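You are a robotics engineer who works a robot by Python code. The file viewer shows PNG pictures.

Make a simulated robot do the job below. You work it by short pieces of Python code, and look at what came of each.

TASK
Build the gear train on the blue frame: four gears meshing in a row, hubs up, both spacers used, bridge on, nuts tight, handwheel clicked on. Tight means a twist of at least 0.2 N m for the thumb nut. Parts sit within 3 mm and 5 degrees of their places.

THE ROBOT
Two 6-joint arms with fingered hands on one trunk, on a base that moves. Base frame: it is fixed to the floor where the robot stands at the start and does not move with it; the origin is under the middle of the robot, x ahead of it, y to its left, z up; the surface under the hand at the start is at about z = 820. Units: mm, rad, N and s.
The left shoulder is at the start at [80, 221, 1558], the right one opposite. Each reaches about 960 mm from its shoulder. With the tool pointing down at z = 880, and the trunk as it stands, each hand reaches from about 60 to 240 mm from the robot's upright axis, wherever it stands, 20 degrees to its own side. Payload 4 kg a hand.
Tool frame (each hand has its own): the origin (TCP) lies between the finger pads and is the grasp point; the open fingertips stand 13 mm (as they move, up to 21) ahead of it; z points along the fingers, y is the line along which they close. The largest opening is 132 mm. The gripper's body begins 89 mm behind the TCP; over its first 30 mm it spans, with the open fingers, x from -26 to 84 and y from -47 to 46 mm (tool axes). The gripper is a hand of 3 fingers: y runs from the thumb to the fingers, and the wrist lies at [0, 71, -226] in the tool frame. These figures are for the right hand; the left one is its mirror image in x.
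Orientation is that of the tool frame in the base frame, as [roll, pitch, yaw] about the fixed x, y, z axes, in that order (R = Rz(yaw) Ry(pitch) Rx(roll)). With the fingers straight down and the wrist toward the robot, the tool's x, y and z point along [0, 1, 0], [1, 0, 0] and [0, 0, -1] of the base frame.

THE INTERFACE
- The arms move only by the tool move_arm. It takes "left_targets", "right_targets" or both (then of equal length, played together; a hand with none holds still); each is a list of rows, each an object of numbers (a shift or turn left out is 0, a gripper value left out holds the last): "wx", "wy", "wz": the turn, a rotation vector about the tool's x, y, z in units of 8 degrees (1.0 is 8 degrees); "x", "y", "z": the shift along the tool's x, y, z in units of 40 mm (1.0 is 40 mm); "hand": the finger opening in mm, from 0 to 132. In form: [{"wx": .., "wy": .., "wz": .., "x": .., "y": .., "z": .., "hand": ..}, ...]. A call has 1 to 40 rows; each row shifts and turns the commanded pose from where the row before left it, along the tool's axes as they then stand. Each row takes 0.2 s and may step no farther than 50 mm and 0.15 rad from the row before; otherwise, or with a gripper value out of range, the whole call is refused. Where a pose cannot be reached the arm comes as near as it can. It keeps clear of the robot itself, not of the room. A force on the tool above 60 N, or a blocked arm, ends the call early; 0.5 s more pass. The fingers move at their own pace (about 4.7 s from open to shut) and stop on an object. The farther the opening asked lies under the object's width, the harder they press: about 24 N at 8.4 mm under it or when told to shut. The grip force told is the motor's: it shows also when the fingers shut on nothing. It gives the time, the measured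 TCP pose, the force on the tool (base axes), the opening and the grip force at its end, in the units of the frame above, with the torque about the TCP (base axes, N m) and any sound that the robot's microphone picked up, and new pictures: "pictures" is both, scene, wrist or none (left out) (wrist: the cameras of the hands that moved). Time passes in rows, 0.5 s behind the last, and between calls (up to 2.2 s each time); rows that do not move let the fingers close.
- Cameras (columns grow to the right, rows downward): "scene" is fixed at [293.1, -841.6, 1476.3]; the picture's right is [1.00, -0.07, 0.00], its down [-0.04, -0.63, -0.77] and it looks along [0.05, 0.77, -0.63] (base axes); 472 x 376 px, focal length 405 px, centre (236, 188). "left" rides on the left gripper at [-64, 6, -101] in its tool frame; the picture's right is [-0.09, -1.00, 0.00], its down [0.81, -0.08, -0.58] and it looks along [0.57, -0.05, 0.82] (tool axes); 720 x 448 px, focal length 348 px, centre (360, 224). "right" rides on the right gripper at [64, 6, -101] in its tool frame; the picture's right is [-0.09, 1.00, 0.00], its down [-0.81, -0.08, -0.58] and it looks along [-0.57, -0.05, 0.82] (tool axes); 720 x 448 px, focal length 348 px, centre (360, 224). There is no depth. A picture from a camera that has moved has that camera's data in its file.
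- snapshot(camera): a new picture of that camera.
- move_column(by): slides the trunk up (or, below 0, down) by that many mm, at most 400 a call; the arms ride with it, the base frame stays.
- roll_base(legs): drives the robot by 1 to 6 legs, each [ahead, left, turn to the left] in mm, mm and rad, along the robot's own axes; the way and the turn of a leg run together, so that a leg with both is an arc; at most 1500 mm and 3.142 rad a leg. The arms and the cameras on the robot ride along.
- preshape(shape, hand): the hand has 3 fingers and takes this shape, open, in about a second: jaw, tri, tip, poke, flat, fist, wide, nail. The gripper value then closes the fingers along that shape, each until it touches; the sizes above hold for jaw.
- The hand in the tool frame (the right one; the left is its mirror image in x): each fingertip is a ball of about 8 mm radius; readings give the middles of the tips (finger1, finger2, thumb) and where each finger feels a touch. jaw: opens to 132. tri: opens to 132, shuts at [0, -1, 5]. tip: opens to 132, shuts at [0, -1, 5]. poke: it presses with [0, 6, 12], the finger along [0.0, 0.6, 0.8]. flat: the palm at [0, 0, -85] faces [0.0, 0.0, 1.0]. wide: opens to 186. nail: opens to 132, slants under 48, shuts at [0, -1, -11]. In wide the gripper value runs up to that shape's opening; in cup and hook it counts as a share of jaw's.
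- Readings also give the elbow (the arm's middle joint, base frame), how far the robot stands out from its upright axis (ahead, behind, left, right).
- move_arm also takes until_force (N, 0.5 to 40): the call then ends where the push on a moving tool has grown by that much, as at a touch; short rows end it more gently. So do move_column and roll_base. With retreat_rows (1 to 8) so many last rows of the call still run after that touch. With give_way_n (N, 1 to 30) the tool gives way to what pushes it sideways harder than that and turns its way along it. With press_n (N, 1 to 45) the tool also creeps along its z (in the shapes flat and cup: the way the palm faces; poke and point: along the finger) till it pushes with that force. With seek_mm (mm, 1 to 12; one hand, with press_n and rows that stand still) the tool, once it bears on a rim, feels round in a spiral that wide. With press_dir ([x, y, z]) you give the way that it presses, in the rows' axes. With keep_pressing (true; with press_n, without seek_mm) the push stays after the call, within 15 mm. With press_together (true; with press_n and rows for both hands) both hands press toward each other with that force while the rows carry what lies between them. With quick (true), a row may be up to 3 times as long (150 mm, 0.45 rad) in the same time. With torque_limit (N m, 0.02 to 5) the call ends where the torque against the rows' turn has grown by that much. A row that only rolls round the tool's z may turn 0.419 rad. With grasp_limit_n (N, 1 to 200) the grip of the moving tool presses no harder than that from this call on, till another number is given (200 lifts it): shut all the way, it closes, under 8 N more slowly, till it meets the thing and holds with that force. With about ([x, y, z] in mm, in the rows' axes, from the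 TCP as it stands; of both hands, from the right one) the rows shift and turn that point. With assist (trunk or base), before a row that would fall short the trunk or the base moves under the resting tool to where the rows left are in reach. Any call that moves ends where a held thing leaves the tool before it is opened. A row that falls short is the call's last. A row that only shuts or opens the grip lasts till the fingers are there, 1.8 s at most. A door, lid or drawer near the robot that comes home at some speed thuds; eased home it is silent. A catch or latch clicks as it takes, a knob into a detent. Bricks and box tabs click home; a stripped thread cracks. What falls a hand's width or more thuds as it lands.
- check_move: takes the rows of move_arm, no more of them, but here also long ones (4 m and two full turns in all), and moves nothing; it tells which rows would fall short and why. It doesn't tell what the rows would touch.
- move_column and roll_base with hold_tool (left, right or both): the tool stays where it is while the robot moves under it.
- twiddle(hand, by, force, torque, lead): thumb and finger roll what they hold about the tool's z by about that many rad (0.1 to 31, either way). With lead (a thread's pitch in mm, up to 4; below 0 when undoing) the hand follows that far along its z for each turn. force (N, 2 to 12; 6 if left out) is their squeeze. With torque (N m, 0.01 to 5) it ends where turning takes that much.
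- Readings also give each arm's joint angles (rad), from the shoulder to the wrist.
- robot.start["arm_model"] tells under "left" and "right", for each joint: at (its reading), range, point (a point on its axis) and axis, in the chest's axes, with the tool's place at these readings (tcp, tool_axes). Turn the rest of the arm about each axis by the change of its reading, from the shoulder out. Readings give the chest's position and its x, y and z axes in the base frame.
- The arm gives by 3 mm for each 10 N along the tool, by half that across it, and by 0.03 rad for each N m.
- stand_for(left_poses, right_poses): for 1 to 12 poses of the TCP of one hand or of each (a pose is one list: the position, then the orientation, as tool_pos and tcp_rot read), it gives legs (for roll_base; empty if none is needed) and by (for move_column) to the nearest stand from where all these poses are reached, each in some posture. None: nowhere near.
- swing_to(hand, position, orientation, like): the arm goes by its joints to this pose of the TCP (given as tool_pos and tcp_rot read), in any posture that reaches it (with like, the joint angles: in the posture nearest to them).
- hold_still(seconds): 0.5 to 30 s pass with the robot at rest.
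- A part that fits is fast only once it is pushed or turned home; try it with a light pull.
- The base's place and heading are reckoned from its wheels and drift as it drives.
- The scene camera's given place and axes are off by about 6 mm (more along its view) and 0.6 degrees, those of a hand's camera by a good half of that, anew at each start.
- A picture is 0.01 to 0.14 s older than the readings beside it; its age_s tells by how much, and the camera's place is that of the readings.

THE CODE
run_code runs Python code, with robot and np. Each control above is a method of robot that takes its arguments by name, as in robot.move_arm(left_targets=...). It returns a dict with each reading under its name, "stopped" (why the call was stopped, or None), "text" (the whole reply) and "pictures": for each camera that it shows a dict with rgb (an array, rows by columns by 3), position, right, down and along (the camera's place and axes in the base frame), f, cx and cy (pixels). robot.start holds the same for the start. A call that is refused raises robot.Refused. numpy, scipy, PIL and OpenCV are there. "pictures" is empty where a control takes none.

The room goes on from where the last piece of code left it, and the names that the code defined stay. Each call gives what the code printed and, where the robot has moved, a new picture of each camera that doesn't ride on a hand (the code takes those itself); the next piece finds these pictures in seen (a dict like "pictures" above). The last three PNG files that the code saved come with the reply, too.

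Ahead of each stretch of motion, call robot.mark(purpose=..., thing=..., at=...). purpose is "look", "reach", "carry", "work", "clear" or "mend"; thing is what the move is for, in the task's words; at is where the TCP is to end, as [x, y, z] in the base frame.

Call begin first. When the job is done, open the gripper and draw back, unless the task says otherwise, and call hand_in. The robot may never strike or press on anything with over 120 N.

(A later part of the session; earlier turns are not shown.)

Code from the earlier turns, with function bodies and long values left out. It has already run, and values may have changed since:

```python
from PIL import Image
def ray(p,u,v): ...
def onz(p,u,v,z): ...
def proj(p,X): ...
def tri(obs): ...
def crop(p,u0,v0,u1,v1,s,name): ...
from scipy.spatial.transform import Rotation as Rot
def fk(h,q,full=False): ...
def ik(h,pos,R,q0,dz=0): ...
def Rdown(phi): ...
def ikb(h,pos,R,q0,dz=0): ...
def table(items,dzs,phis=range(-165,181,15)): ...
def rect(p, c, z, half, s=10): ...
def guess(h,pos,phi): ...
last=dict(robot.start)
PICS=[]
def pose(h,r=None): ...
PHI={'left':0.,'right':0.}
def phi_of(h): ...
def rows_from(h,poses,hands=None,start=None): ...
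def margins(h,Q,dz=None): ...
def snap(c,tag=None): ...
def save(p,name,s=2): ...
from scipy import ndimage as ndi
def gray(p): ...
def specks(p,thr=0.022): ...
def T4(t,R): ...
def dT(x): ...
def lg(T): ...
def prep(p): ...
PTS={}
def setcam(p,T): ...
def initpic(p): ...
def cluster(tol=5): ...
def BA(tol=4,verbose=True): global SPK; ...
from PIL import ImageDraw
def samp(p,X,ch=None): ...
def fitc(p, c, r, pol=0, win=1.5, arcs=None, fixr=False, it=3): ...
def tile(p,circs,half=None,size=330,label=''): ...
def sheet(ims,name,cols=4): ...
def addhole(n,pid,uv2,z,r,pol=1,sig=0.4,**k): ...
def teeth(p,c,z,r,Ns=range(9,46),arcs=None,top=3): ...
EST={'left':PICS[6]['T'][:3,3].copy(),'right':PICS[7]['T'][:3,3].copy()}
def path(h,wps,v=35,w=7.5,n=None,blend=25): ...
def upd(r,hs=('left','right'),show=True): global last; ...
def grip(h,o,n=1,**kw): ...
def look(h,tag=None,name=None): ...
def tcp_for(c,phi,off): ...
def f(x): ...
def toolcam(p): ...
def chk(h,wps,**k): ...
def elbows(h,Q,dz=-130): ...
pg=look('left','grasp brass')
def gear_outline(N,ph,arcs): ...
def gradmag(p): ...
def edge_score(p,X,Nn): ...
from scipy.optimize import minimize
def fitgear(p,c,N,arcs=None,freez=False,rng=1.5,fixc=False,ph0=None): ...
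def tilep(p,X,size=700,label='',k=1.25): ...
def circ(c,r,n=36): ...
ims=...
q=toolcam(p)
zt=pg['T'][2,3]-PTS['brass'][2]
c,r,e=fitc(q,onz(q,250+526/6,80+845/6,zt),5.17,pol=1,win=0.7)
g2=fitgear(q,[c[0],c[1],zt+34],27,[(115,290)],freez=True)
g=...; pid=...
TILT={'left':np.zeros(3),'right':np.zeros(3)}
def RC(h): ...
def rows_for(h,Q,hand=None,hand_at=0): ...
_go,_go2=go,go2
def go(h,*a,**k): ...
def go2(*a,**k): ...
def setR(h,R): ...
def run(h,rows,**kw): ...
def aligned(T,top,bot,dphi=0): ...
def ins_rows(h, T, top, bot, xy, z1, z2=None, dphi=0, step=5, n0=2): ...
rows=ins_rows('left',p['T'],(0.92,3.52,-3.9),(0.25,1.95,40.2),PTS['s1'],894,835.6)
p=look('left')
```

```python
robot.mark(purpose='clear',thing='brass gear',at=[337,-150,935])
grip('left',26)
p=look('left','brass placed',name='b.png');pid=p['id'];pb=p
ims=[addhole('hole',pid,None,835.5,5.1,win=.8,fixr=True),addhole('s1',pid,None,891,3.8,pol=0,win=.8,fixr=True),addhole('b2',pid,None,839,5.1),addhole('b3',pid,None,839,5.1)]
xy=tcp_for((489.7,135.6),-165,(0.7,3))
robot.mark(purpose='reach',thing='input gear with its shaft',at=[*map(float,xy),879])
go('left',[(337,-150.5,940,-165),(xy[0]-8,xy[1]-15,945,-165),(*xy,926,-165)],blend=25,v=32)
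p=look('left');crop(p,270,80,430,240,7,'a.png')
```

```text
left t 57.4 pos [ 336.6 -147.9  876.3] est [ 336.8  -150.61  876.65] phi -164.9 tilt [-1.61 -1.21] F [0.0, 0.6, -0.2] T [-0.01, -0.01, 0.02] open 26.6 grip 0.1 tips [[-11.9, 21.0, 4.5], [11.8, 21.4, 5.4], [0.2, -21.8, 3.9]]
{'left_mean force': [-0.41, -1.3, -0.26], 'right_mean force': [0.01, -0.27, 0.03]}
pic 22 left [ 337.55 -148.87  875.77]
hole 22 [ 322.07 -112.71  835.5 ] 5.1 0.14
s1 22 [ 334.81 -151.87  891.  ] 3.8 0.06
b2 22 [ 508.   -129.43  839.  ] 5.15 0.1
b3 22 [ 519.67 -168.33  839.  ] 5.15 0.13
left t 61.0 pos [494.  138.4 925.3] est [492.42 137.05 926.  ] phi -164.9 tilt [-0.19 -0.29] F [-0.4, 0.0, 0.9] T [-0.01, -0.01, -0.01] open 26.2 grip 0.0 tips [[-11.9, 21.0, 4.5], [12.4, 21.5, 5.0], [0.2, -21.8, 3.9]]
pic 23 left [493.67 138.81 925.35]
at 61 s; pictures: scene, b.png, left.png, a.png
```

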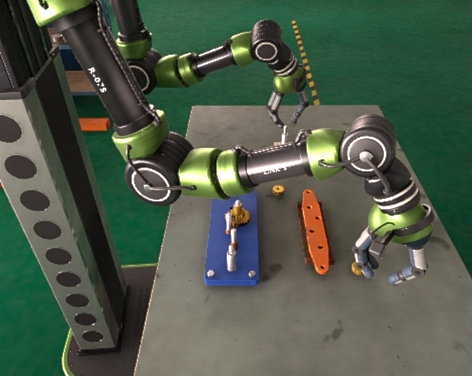

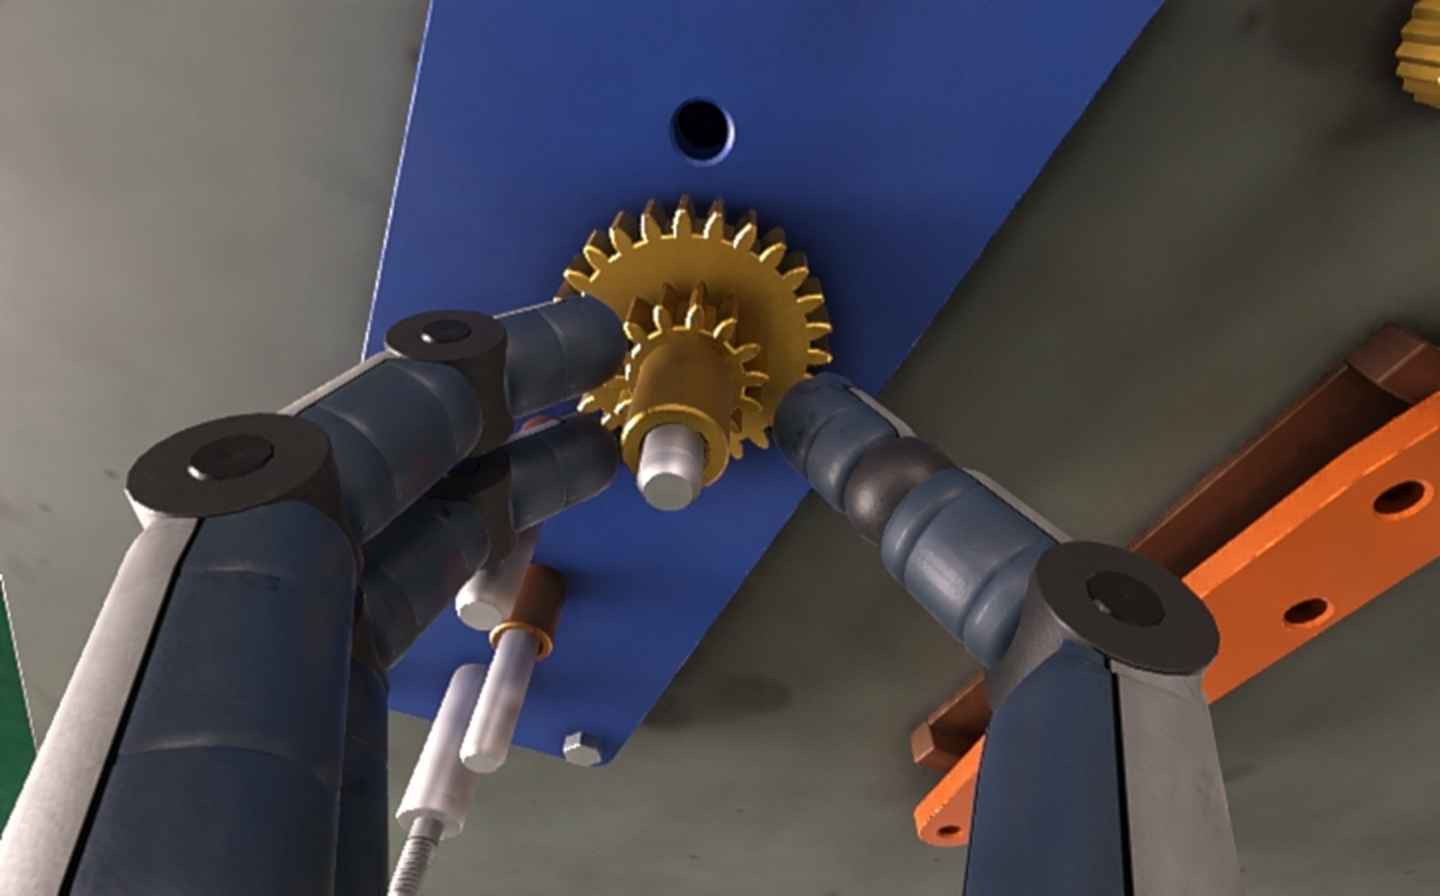

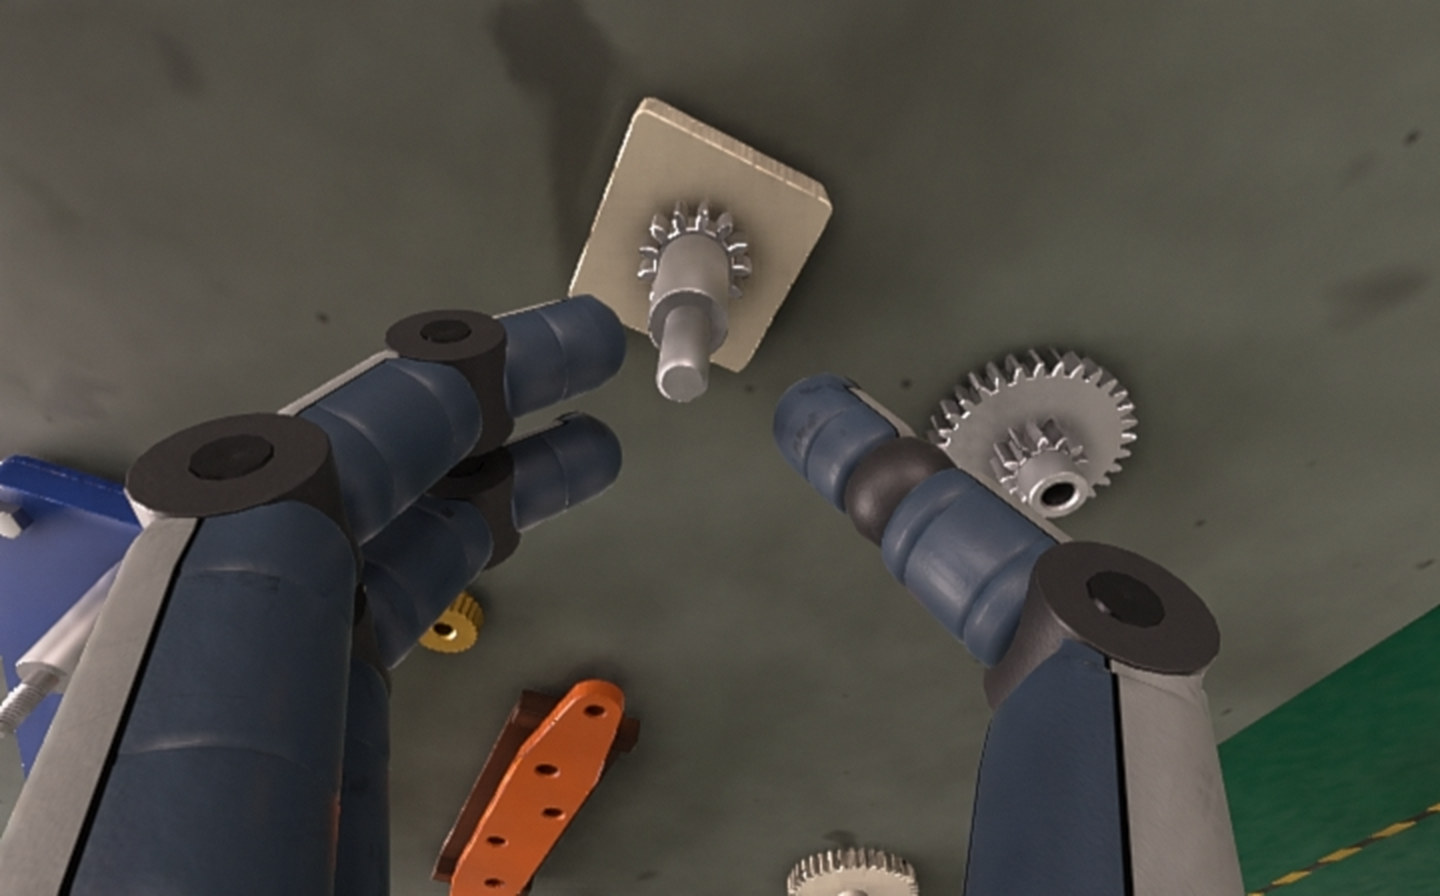

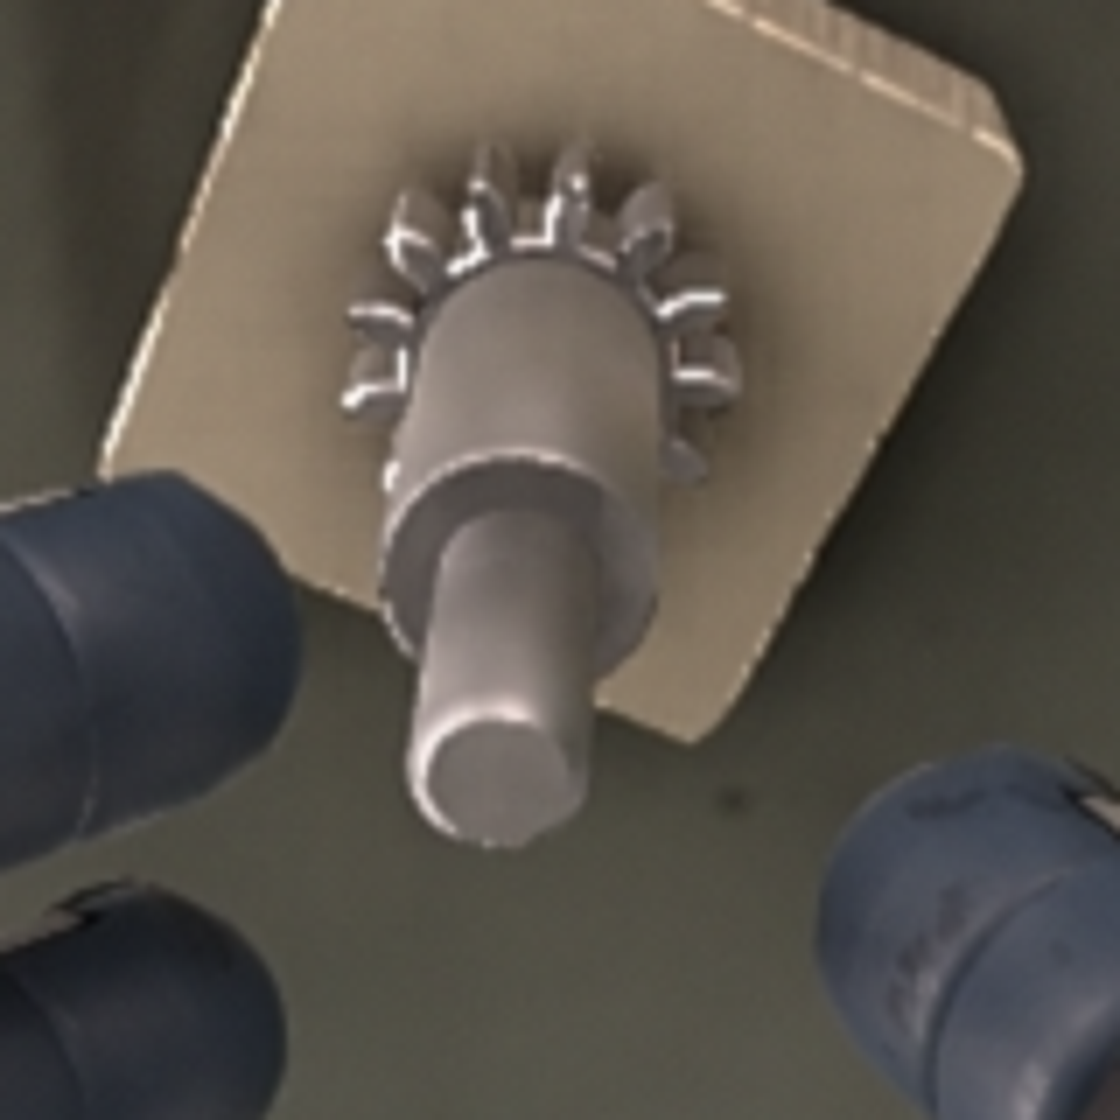

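```python
pid=p['id']
ims=[addhole('silver',pid,None,853.6,5.1),addhole('b1',pid,None,839,4.2,sig=.6),addhole('b2',pid,None,839,5.1,sig=.6),addhole('nut1',pid,None,835.4,3.9),
addhole('intop',pid,(2*(270+497/7),2*(80+781/7)),906,3.9,pol=0,win=.6,arcs=[(30,260)]),addhole('intop',4,(457,259),906,3.9,pol=0,win=.8,fixr=True)]
BA(2.5,False);print(PTS['intop'],PTS['nut1'],p['T'][:3,3])
c=PTS['intop']
for z in(880,881,882,883,884):print(z,fitc(p,np.r_[c[:2],z],8.9,pol=0,win=1,arcs=[(-40,40),(170,240)],fixr=True))
g=fitgear(p,np.r_[c[:2],846],13,[(-20,220)]);print(g[:3])
ims.append(tilep(p,g[3],330));sheet(ims,'a.png')
sheet([Image.fromarray(rect(pp,c,c[2],8,40)) for pp in(p,PICS[4])],'b.png')
gb=fitgear(pb,np.r_[PTS['s1'][:2],845],27,[(-20,170)]);gb2=fitgear(pb,np.r_[PTS['s1'][:2],856],14,[(-30,170)]);print(gb[:3],gb2[:3])
tilep(pb,np.r_[gb[3],gb2[3]],900).save('c.png')
```

```text
silver 23 [621.62 109.28 853.6 ] 4.93 0.09
b1 23 [517.21 -75.49 839.  ] 4.09 0.15
b2 23 [ 507.48 -130.74  839.  ] 4.81 0.15
nut1 23 [445.84 -49.15 835.4 ] 3.98 0.1
intop 23 [491.2  134.92 906.  ] 4.29 0.07
intop 4 [490.22 135.25 906.  ] 3.9 0.12
mounts {'left': array([ 4.21, -2.23,  0.95, -1.12, -3.84,  0.44]), 'right': array([ 0.76,  0.5 , -2.11,  4.09,  0.21, -1.49])} sd [0.37 0.93 1.27 0.88 0.92 0.86 0.34 0.93 1.26 0.75 0.81 0.77 1.53] table 820.08 n 289 med err 0.11
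[490.58 136.38 908.01] [445.48 -48.6  835.45] [493.4  138.86 925.13]
880 (array([490.98, 135.71, 880.  ]), 8.9, 0.06659569565838552)
881 (array([490.69, 135.56, 881.  ]), 8.9, 0.1992030859662819)
882 (array([490.47, 136.18, 882.  ]), 8.9, 0.11927751934998021)
883 (array([490.31, 136.8 , 883.  ]), 8.9, 0.09177901206154715)
884 (array([490.18, 137.37, 884.  ]), 8.9, 0.07625197220662905)
(array([490.04, 136.46, 846.  ]), np.float64(15.307646840447553), np.float64(1.155953088319764))
(array([ 334.57, -151.63,  845.  ]), np.float64(5.542575679888434), np.float64(1.6075628563977746)) (array([ 334.47, -152.27,  856.  ]), np.float64(23.893379117742477), np.float64(1.4532655035885367))
at 61 s; pictures: a.png, b.png, c.png
```

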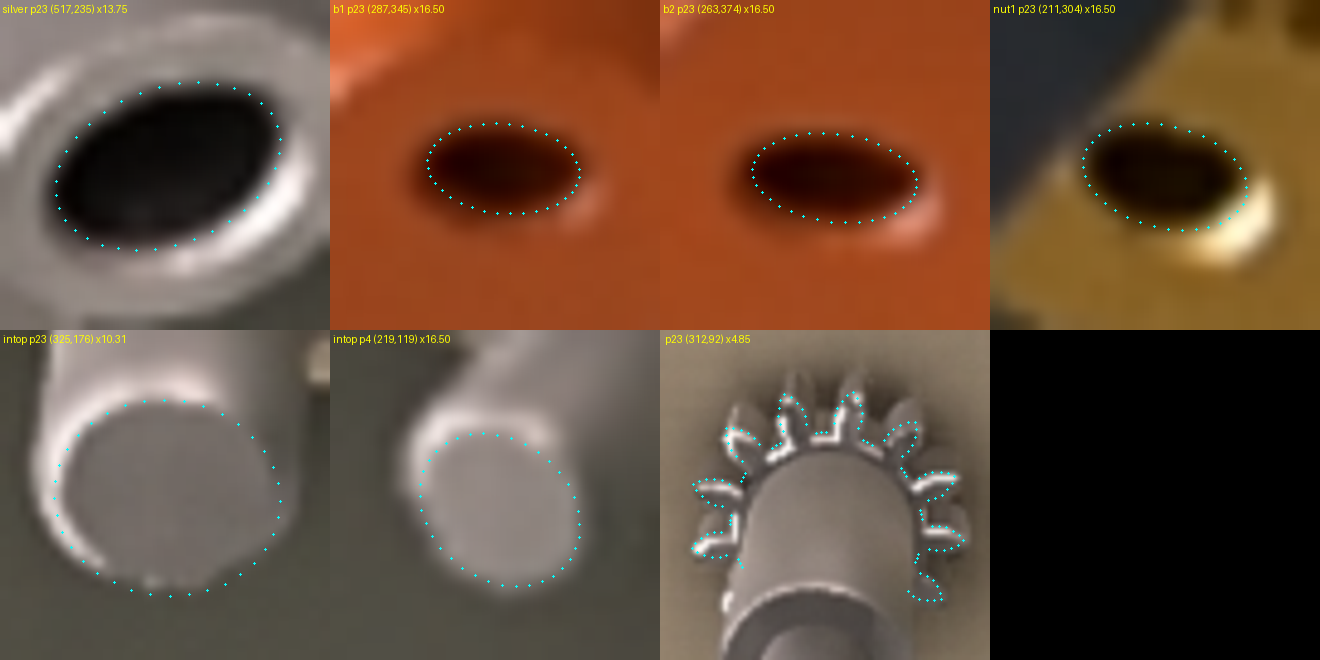

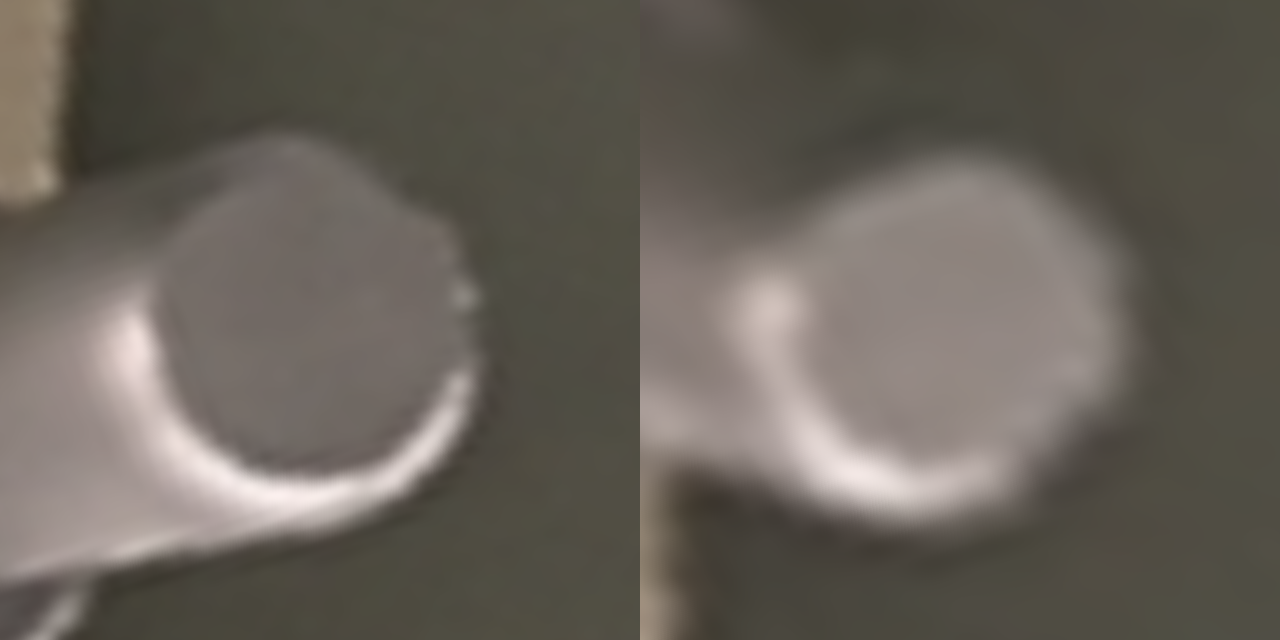

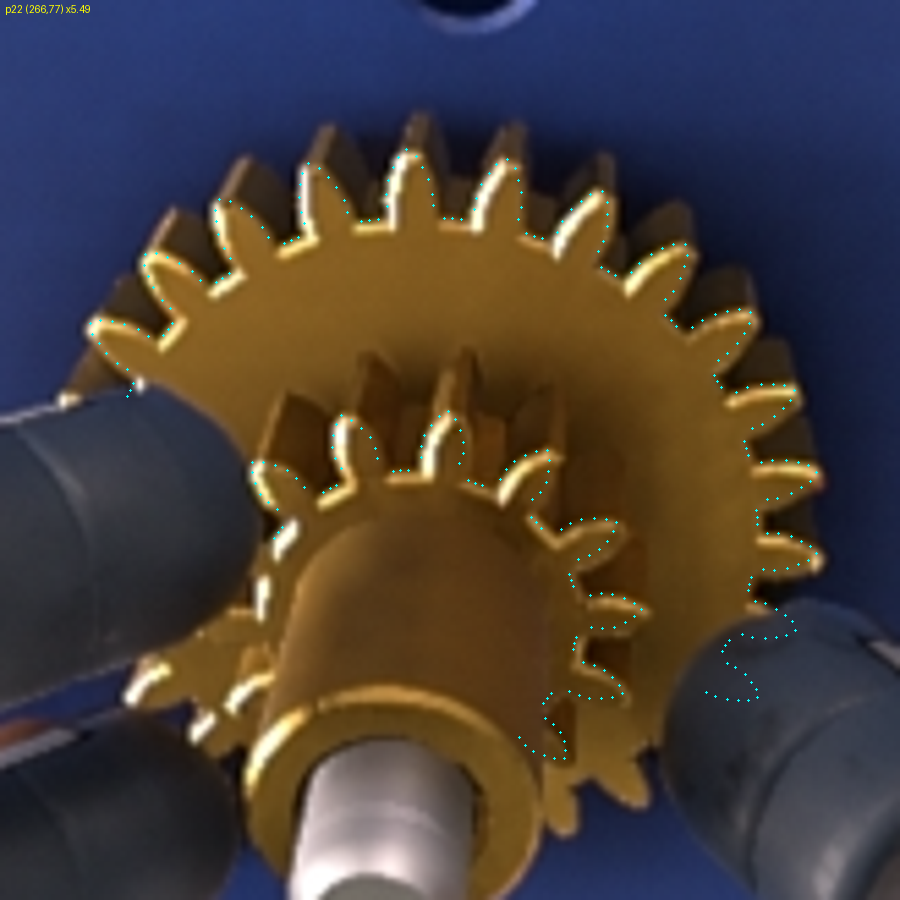

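```python
d=(np.linalg.inv(p['T'])@[490.4,136.3,872,1])[:3];print(d)
e=EST['left']+Rdown(-165)@(d-[0.7,3.0,5])
go('left',[(*e,-165)],v=15,hand=22,hand_at=2)
grip('left',0,n=2,grasp_limit_n=14)
pg=look('left','grasp input');crop(pg,250,80,450,330,4,'b.png')
assert last['left_opening']>5
xy=tcp_for(PTS['hole'],-165.5,(0.5,2.5))-[0.7,0.7]
robot.mark(purpose='carry',thing='input gear with its shaft',at=[*map(float,xy),876])
go('left',[(*e[:2],e[2]+24,-165)],v=8)
p=look('left');crop(p,250,60,450,310,4,'a.png')
```

```text
[ 1.5   3.3  53.15]
left t 62.6 pos [493.5 138.2 878.3] est [492.33 136.2  877.85] phi -164.9 tilt [-0.22 -0.18] F [0.3, -1.0, 1.1] T [0.0, -0.02, -0.01] open 22.9 grip 0.1 tips [[-11.5, 18.8, 6.2], [11.9, 18.6, 5.5], [-0.6, -20.4, 3.4]]
left t 64.0 pos [493.3 137.8 878.1] est [492.33 136.2  877.85] phi -164.9 tilt [-0.22 -0.18] F [-0.1, 0.0, 0.0] T [0.01, 0.02, -0.03] open 10.5 grip 14.5 tips [[-11.2, 10.8, 5.2], [12.1, 13.3, 4.3], [-0.1, -12.4, 3.0]]
{'left_mean force': [-0.11, 0.03, 0.39], 'left_touch': [[-6.6, 7.6, 5.1], [8.2, 9.0, 6.0], [1.0, -6.7, 3.3]], 'right_mean force': [0.17, 0.07, 0.08]}
pic 24 left [493.45 138.16 877.45]
left t 65.6 pos [493.1 138.3 901.2] est [492.33 136.2  901.85] phi -164.9 tilt [-0.17 -0.16] F [0.7, -1.1, -1.0] T [0.02, -0.01, -0.04] open 10.5 grip 13.8 tips [[-11.2, 10.8, 5.2], [11.8, 12.3, 4.8], [0.7, -13.6, 3.9]]
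{'left_touch': [[-5.8, 7.1, 4.6], [7.7, 7.7, 4.6], [0.6, -6.3, 2.9]]}
pic 25 left [493.27 137.55 901.17]
at 66 s; pictures: scene, b.png, left.png, a.png
```

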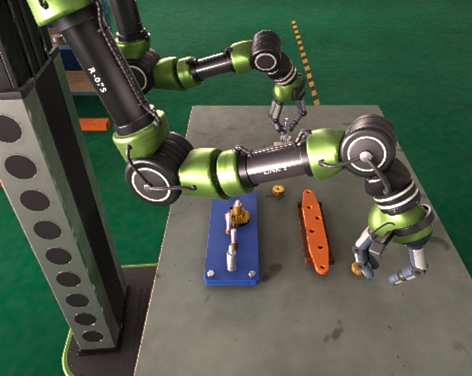

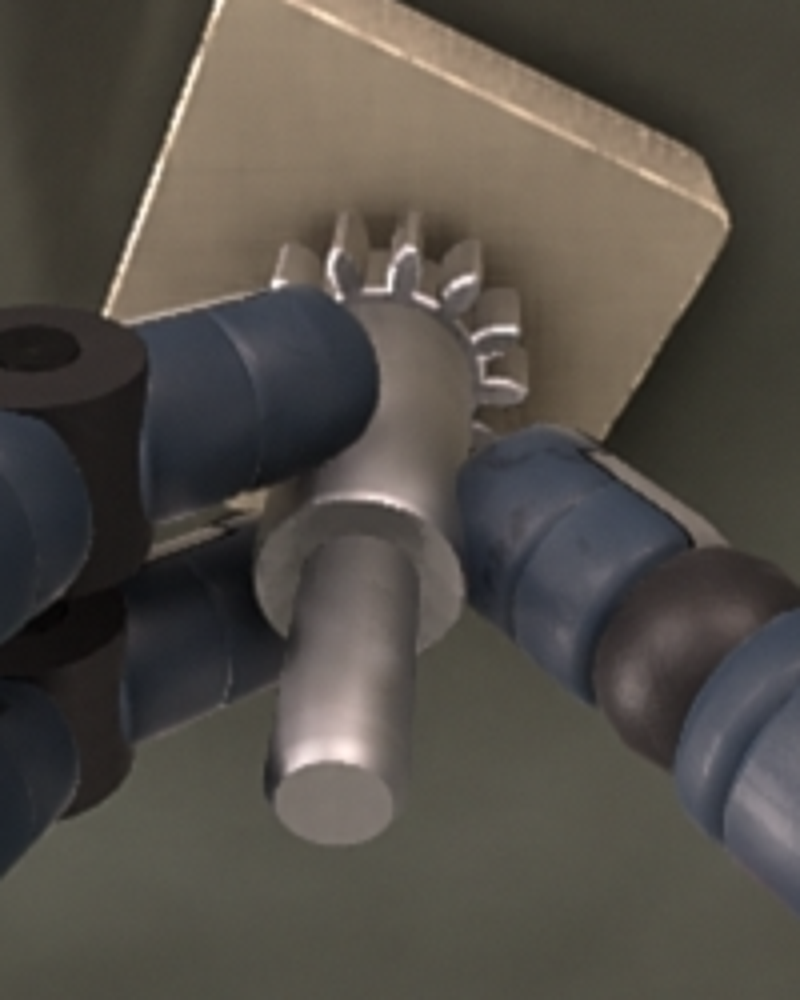

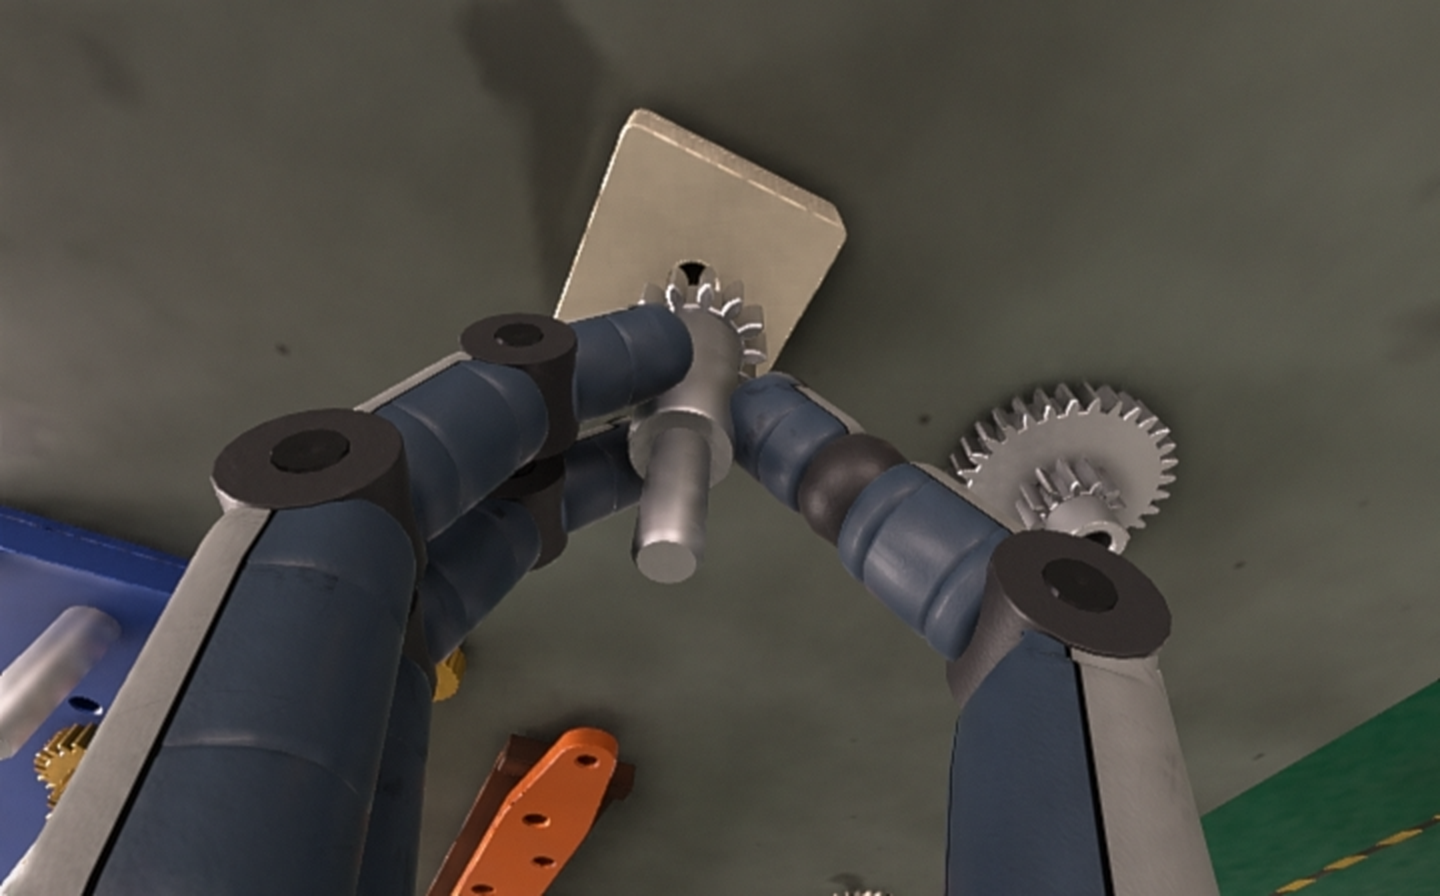

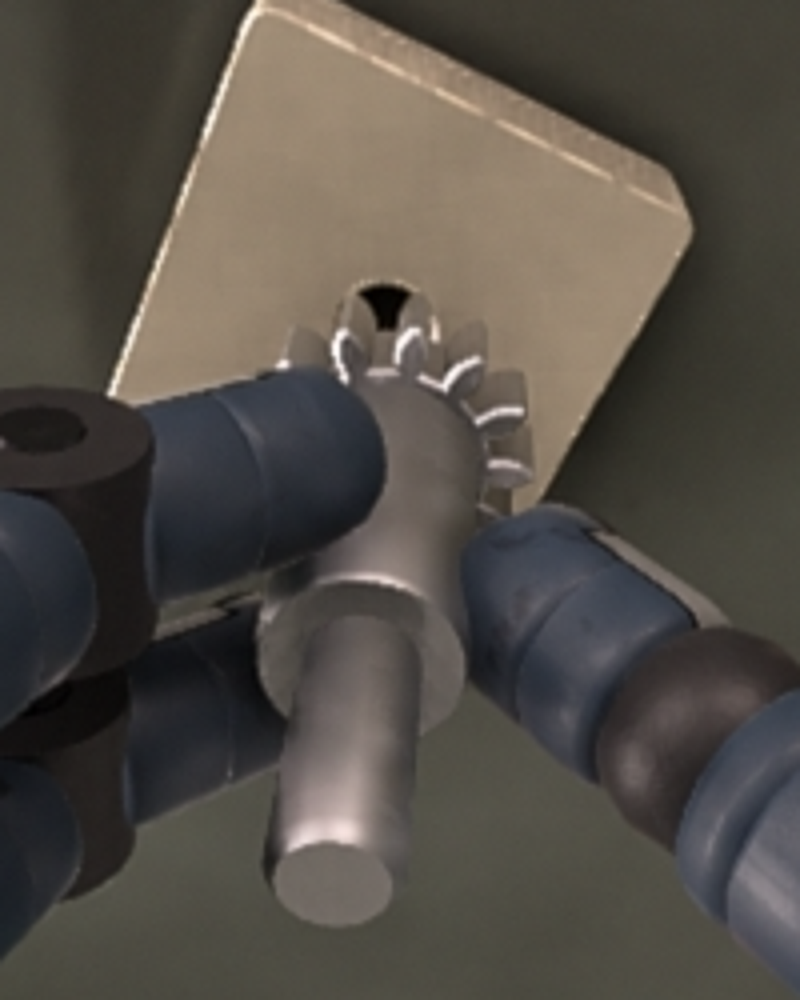

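```python
go('left',[(*e[:2],970,-165),(*xy,970,-165.5),(*xy,901,-165.5)],blend=30,v=30)
p=look('left');crop(p,250,60,450,310,4,'a.png')
```

```text
left t 69.4 pos [ 325.  -111.8  900.4] est [ 323.83 -112.77  901.  ] phi -165.4 tilt [0.   0.12] F [0.7, 0.0, -1.7] T [-0.02, -0.03, 0.0] open 10.4 grip 13.8 tips [[-11.2, 10.8, 5.2], [11.8, 12.3, 4.8], [0.7, -13.6, 3.9]]
{'left_touch': [[-5.7, 7.6, 5.5], [8.1, 7.6, 5.6], [0.5, -6.4, 2.5]]}
pic 26 left [ 325.24 -112.74  900.57]
at 69 s; pictures: scene, left.png, a.png
```

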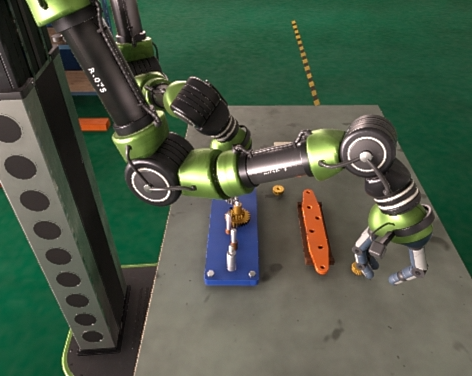

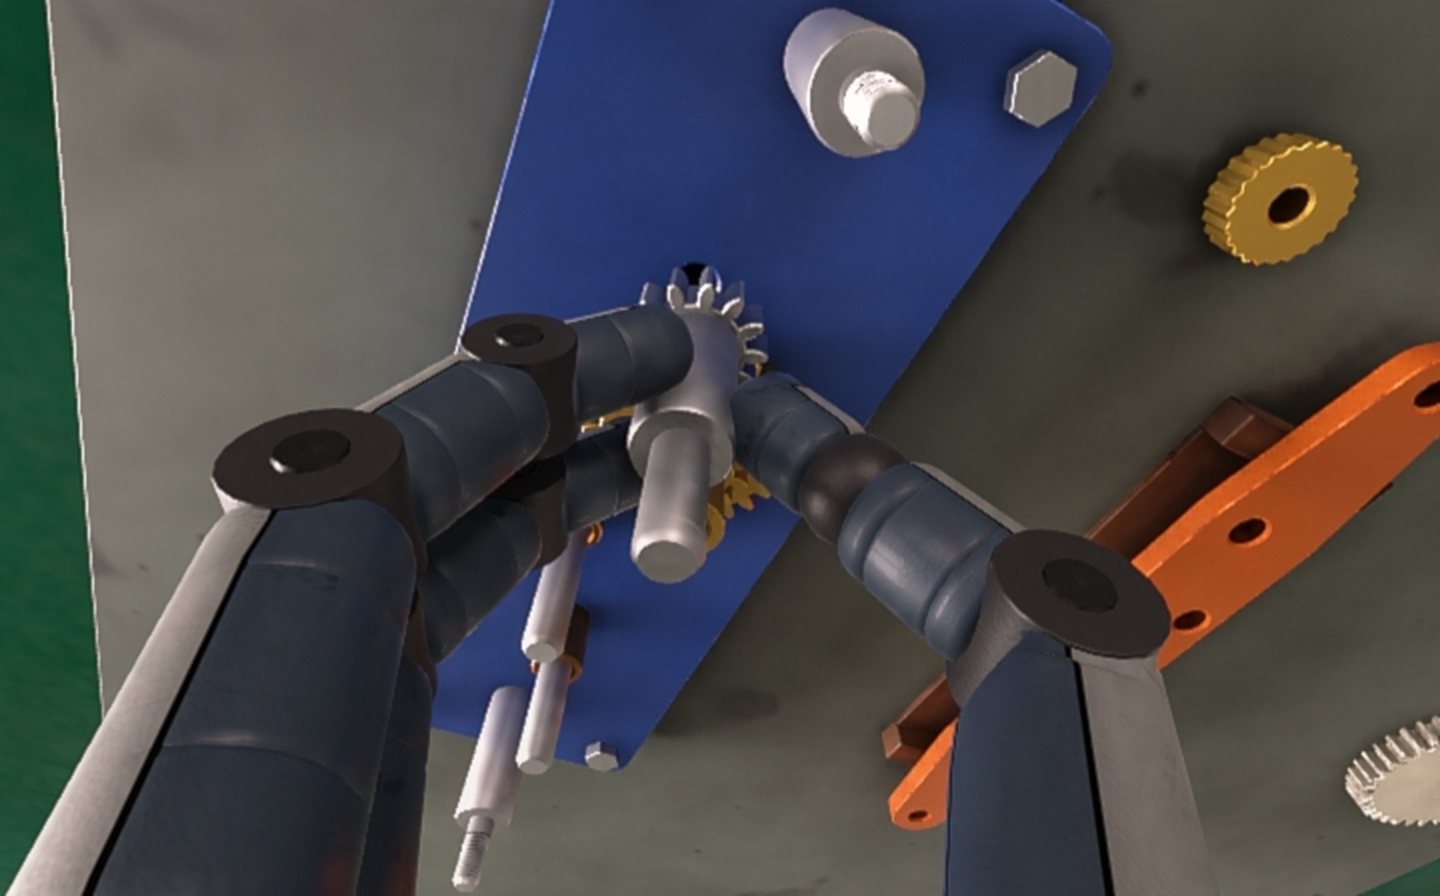

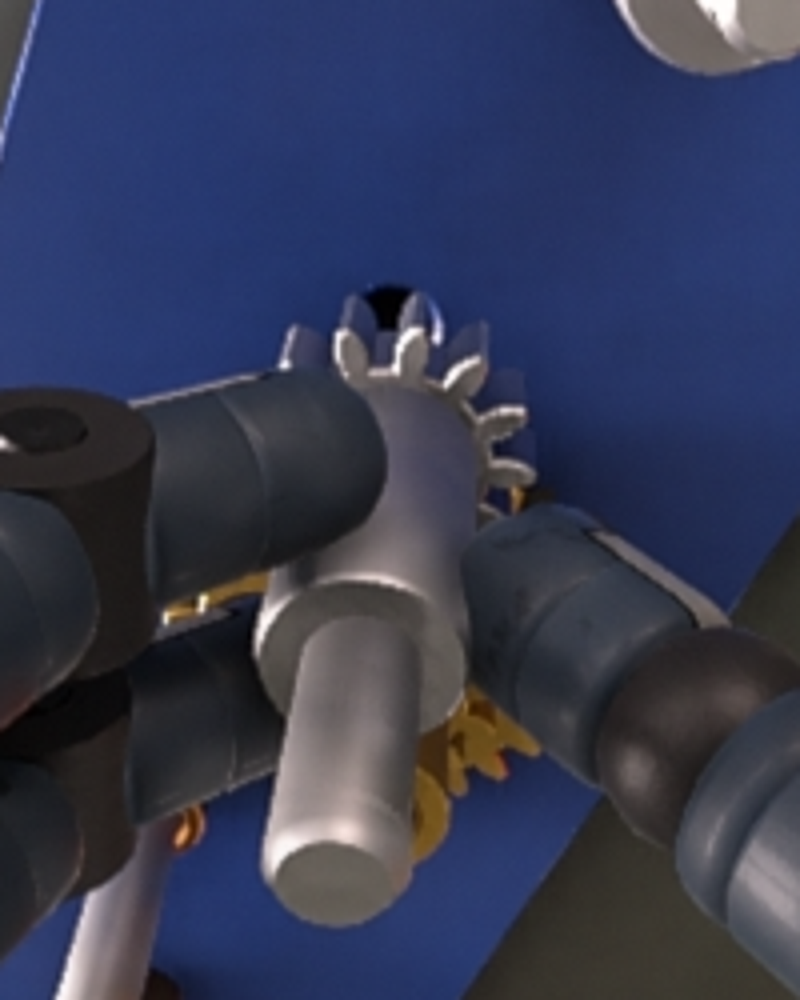

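```python
pid=p['id']
ims=[addhole('s2',pid,None,891,3.8,pol=0,win=.8,fixr=True),addhole('b2',pid,None,839,5.1),addhole('b3',pid,None,839,5.1),addhole('nut1',pid,None,835.4,4.1),addhole('studL',pid,(888,121),901.5,3.0,pol=0,win=.5),addhole('b6',pid,None,839,4.2,sig=.6)]
BA(2.5,False);PTS['studL']=onz(p,*p['obs']['studL'][:2],PTS['studR'][2]);print(PTS['studL'],PTS['studR'],PTS['nut1'],p['T'][:3,3])
q=toolcam(p);zg=pg['T'][2,3];print(zg)
c,r,e_=fitc(q,onz(q,250+333/4,60+884/4,zg-908),3.9,pol=0,win=0.5);print(c,r,e_)
c1,r1,e_=fitc(q,[0.3,2.4,zg-882.3],8.9,pol=0,win=1,arcs=[(50,130),(230,310)],fixr=True);print(c1,r1,e_)
g=fitgear(q,[0.3,2,zg-847],13,[(160,290)]);print(g[:3])
sheet(ims,'a.png',6);tilep(q,np.r_[g[3],circ(c,r),circ(c1,r1)],1000).save('b.png')
print('hole in tool',np.linalg.inv(p['T'])@np.r_[PTS['hole'],1])
```

```text
s2 26 [ 312.47 -193.13  891.  ] 3.8 0.11
b2 26 [ 507.89 -130.28  839.  ] 5.13 0.1
b3 26 [ 519.74 -169.05  839.  ] 5.05 0.09
nut1 26 [446.11 -49.11 835.4 ] 4.22 0.05
studL 26 [333.28 -58.18 901.5 ] 3.16 0.08
b6 26 [ 496.66 -314.2   839.  ] 3.57 0.08
mounts {'left': array([ 4.14, -2.23,  0.94, -0.99, -3.7 ,  0.23]), 'right': array([ 0.76,  0.51, -2.09,  4.07,  0.19, -1.55])} sd [0.35 0.93 1.26 0.77 0.86 0.79 0.33 0.92 1.26 0.74 0.77 0.75 1.53] table 820.09 n 328 med err 0.109
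[332.62 -57.75 901.8 ] [ 311.57 -296.89  901.8 ] [445.48 -48.65 835.44] [ 324.74 -112.34  900.54]
877.4074264309749
[  1.89   3.29 -30.59] 3.9983691034033146 0.05537504270750748
[ 1.27  2.56 -4.89] 8.9 0.19292926524324372
(array([ 1.  ,  1.34, 30.41]), np.float64(19.496847521550656), np.float64(1.4877695203375205))
hole in tool [ 0.26  2.7  65.06  1.  ]
at 69 s; pictures: a.png, b.png
```

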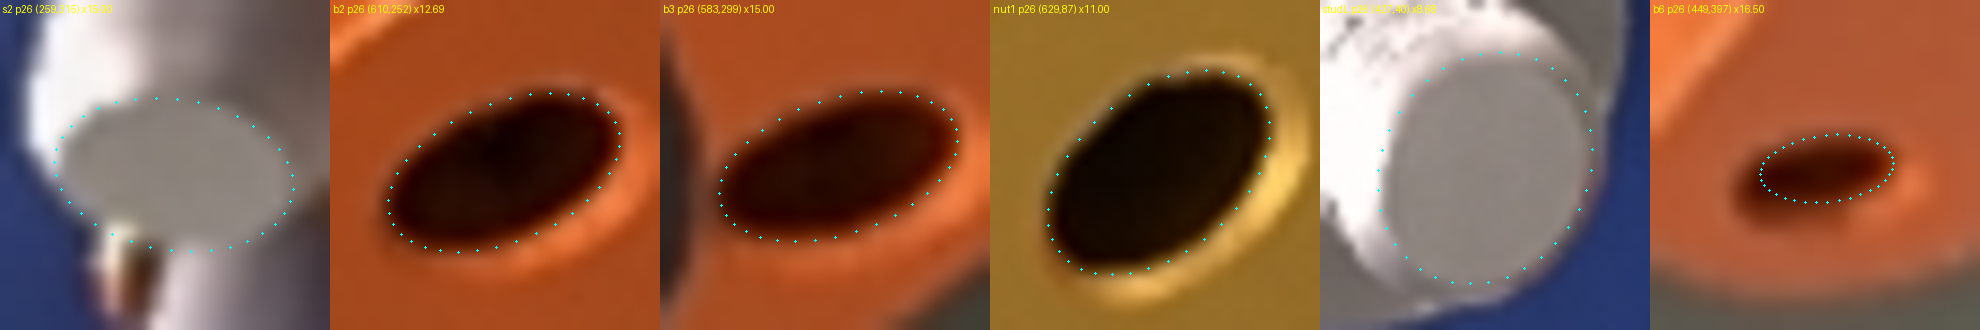

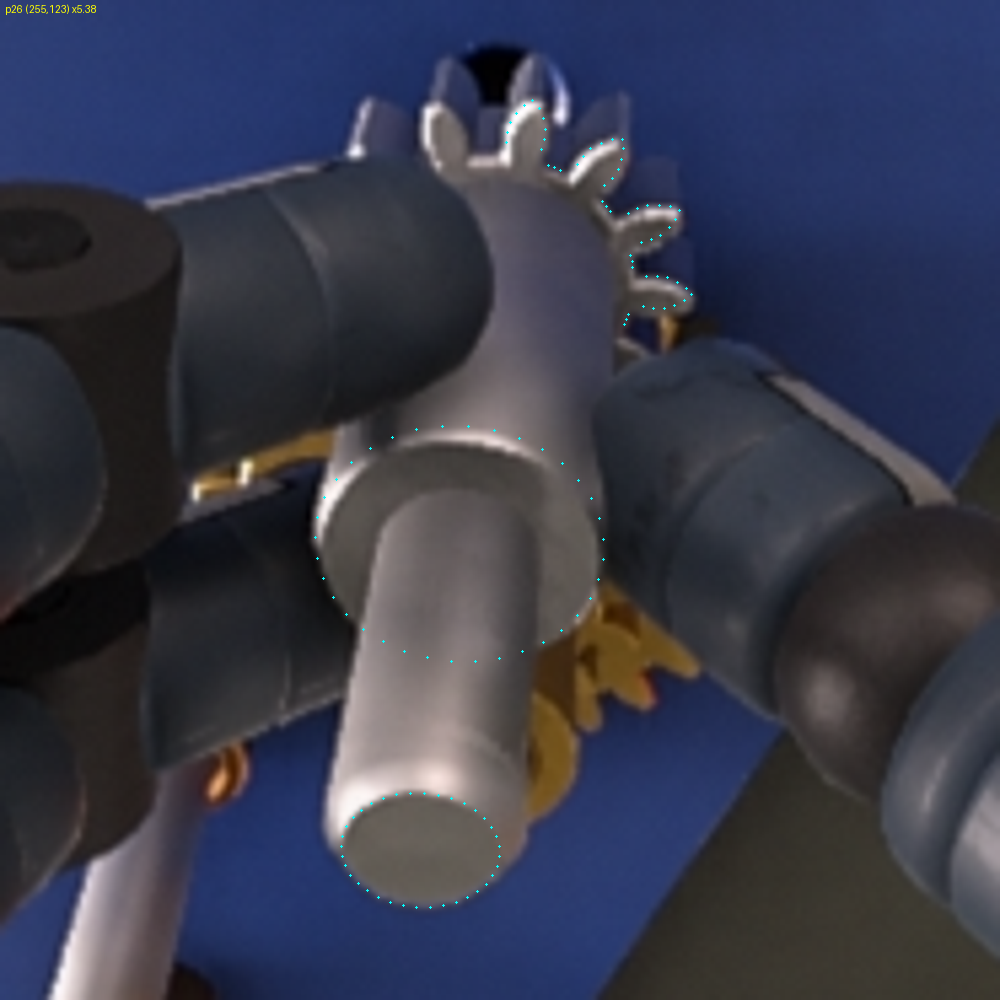

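```python
rows=ins_rows('left',p['T'],(1.6,3.29,-30.6),(0.75,0.62,54),PTS['hole'],841,821.3,dphi=-1.2,step=4)
run('left',rows,until_force=6)
p=look('left');crop(p,250,60,450,310,4,'a.png')
```

```text
left t 71.4 pos [ 324.2 -109.5  875.7] est [ 323.26 -111.87  875.7 ] phi -166.6 tilt [-1.6  -1.09] F [0.0, 0.1, -1.7] T [-0.01, 0.01, 0.01] open 10.4 grip 13.6 tips [[-11.2, 10.8, 5.2], [11.8, 12.3, 4.8], [0.7, -13.6, 3.9]]
{'left_touch': [[-6.8, 7.0, 4.6], [7.6, 7.6, 5.3], [1.0, -7.5, 2.9]]}
pic 27 left [ 324.29 -110.82  875.53]
at 71 s; pictures: scene, left.png, a.png
```

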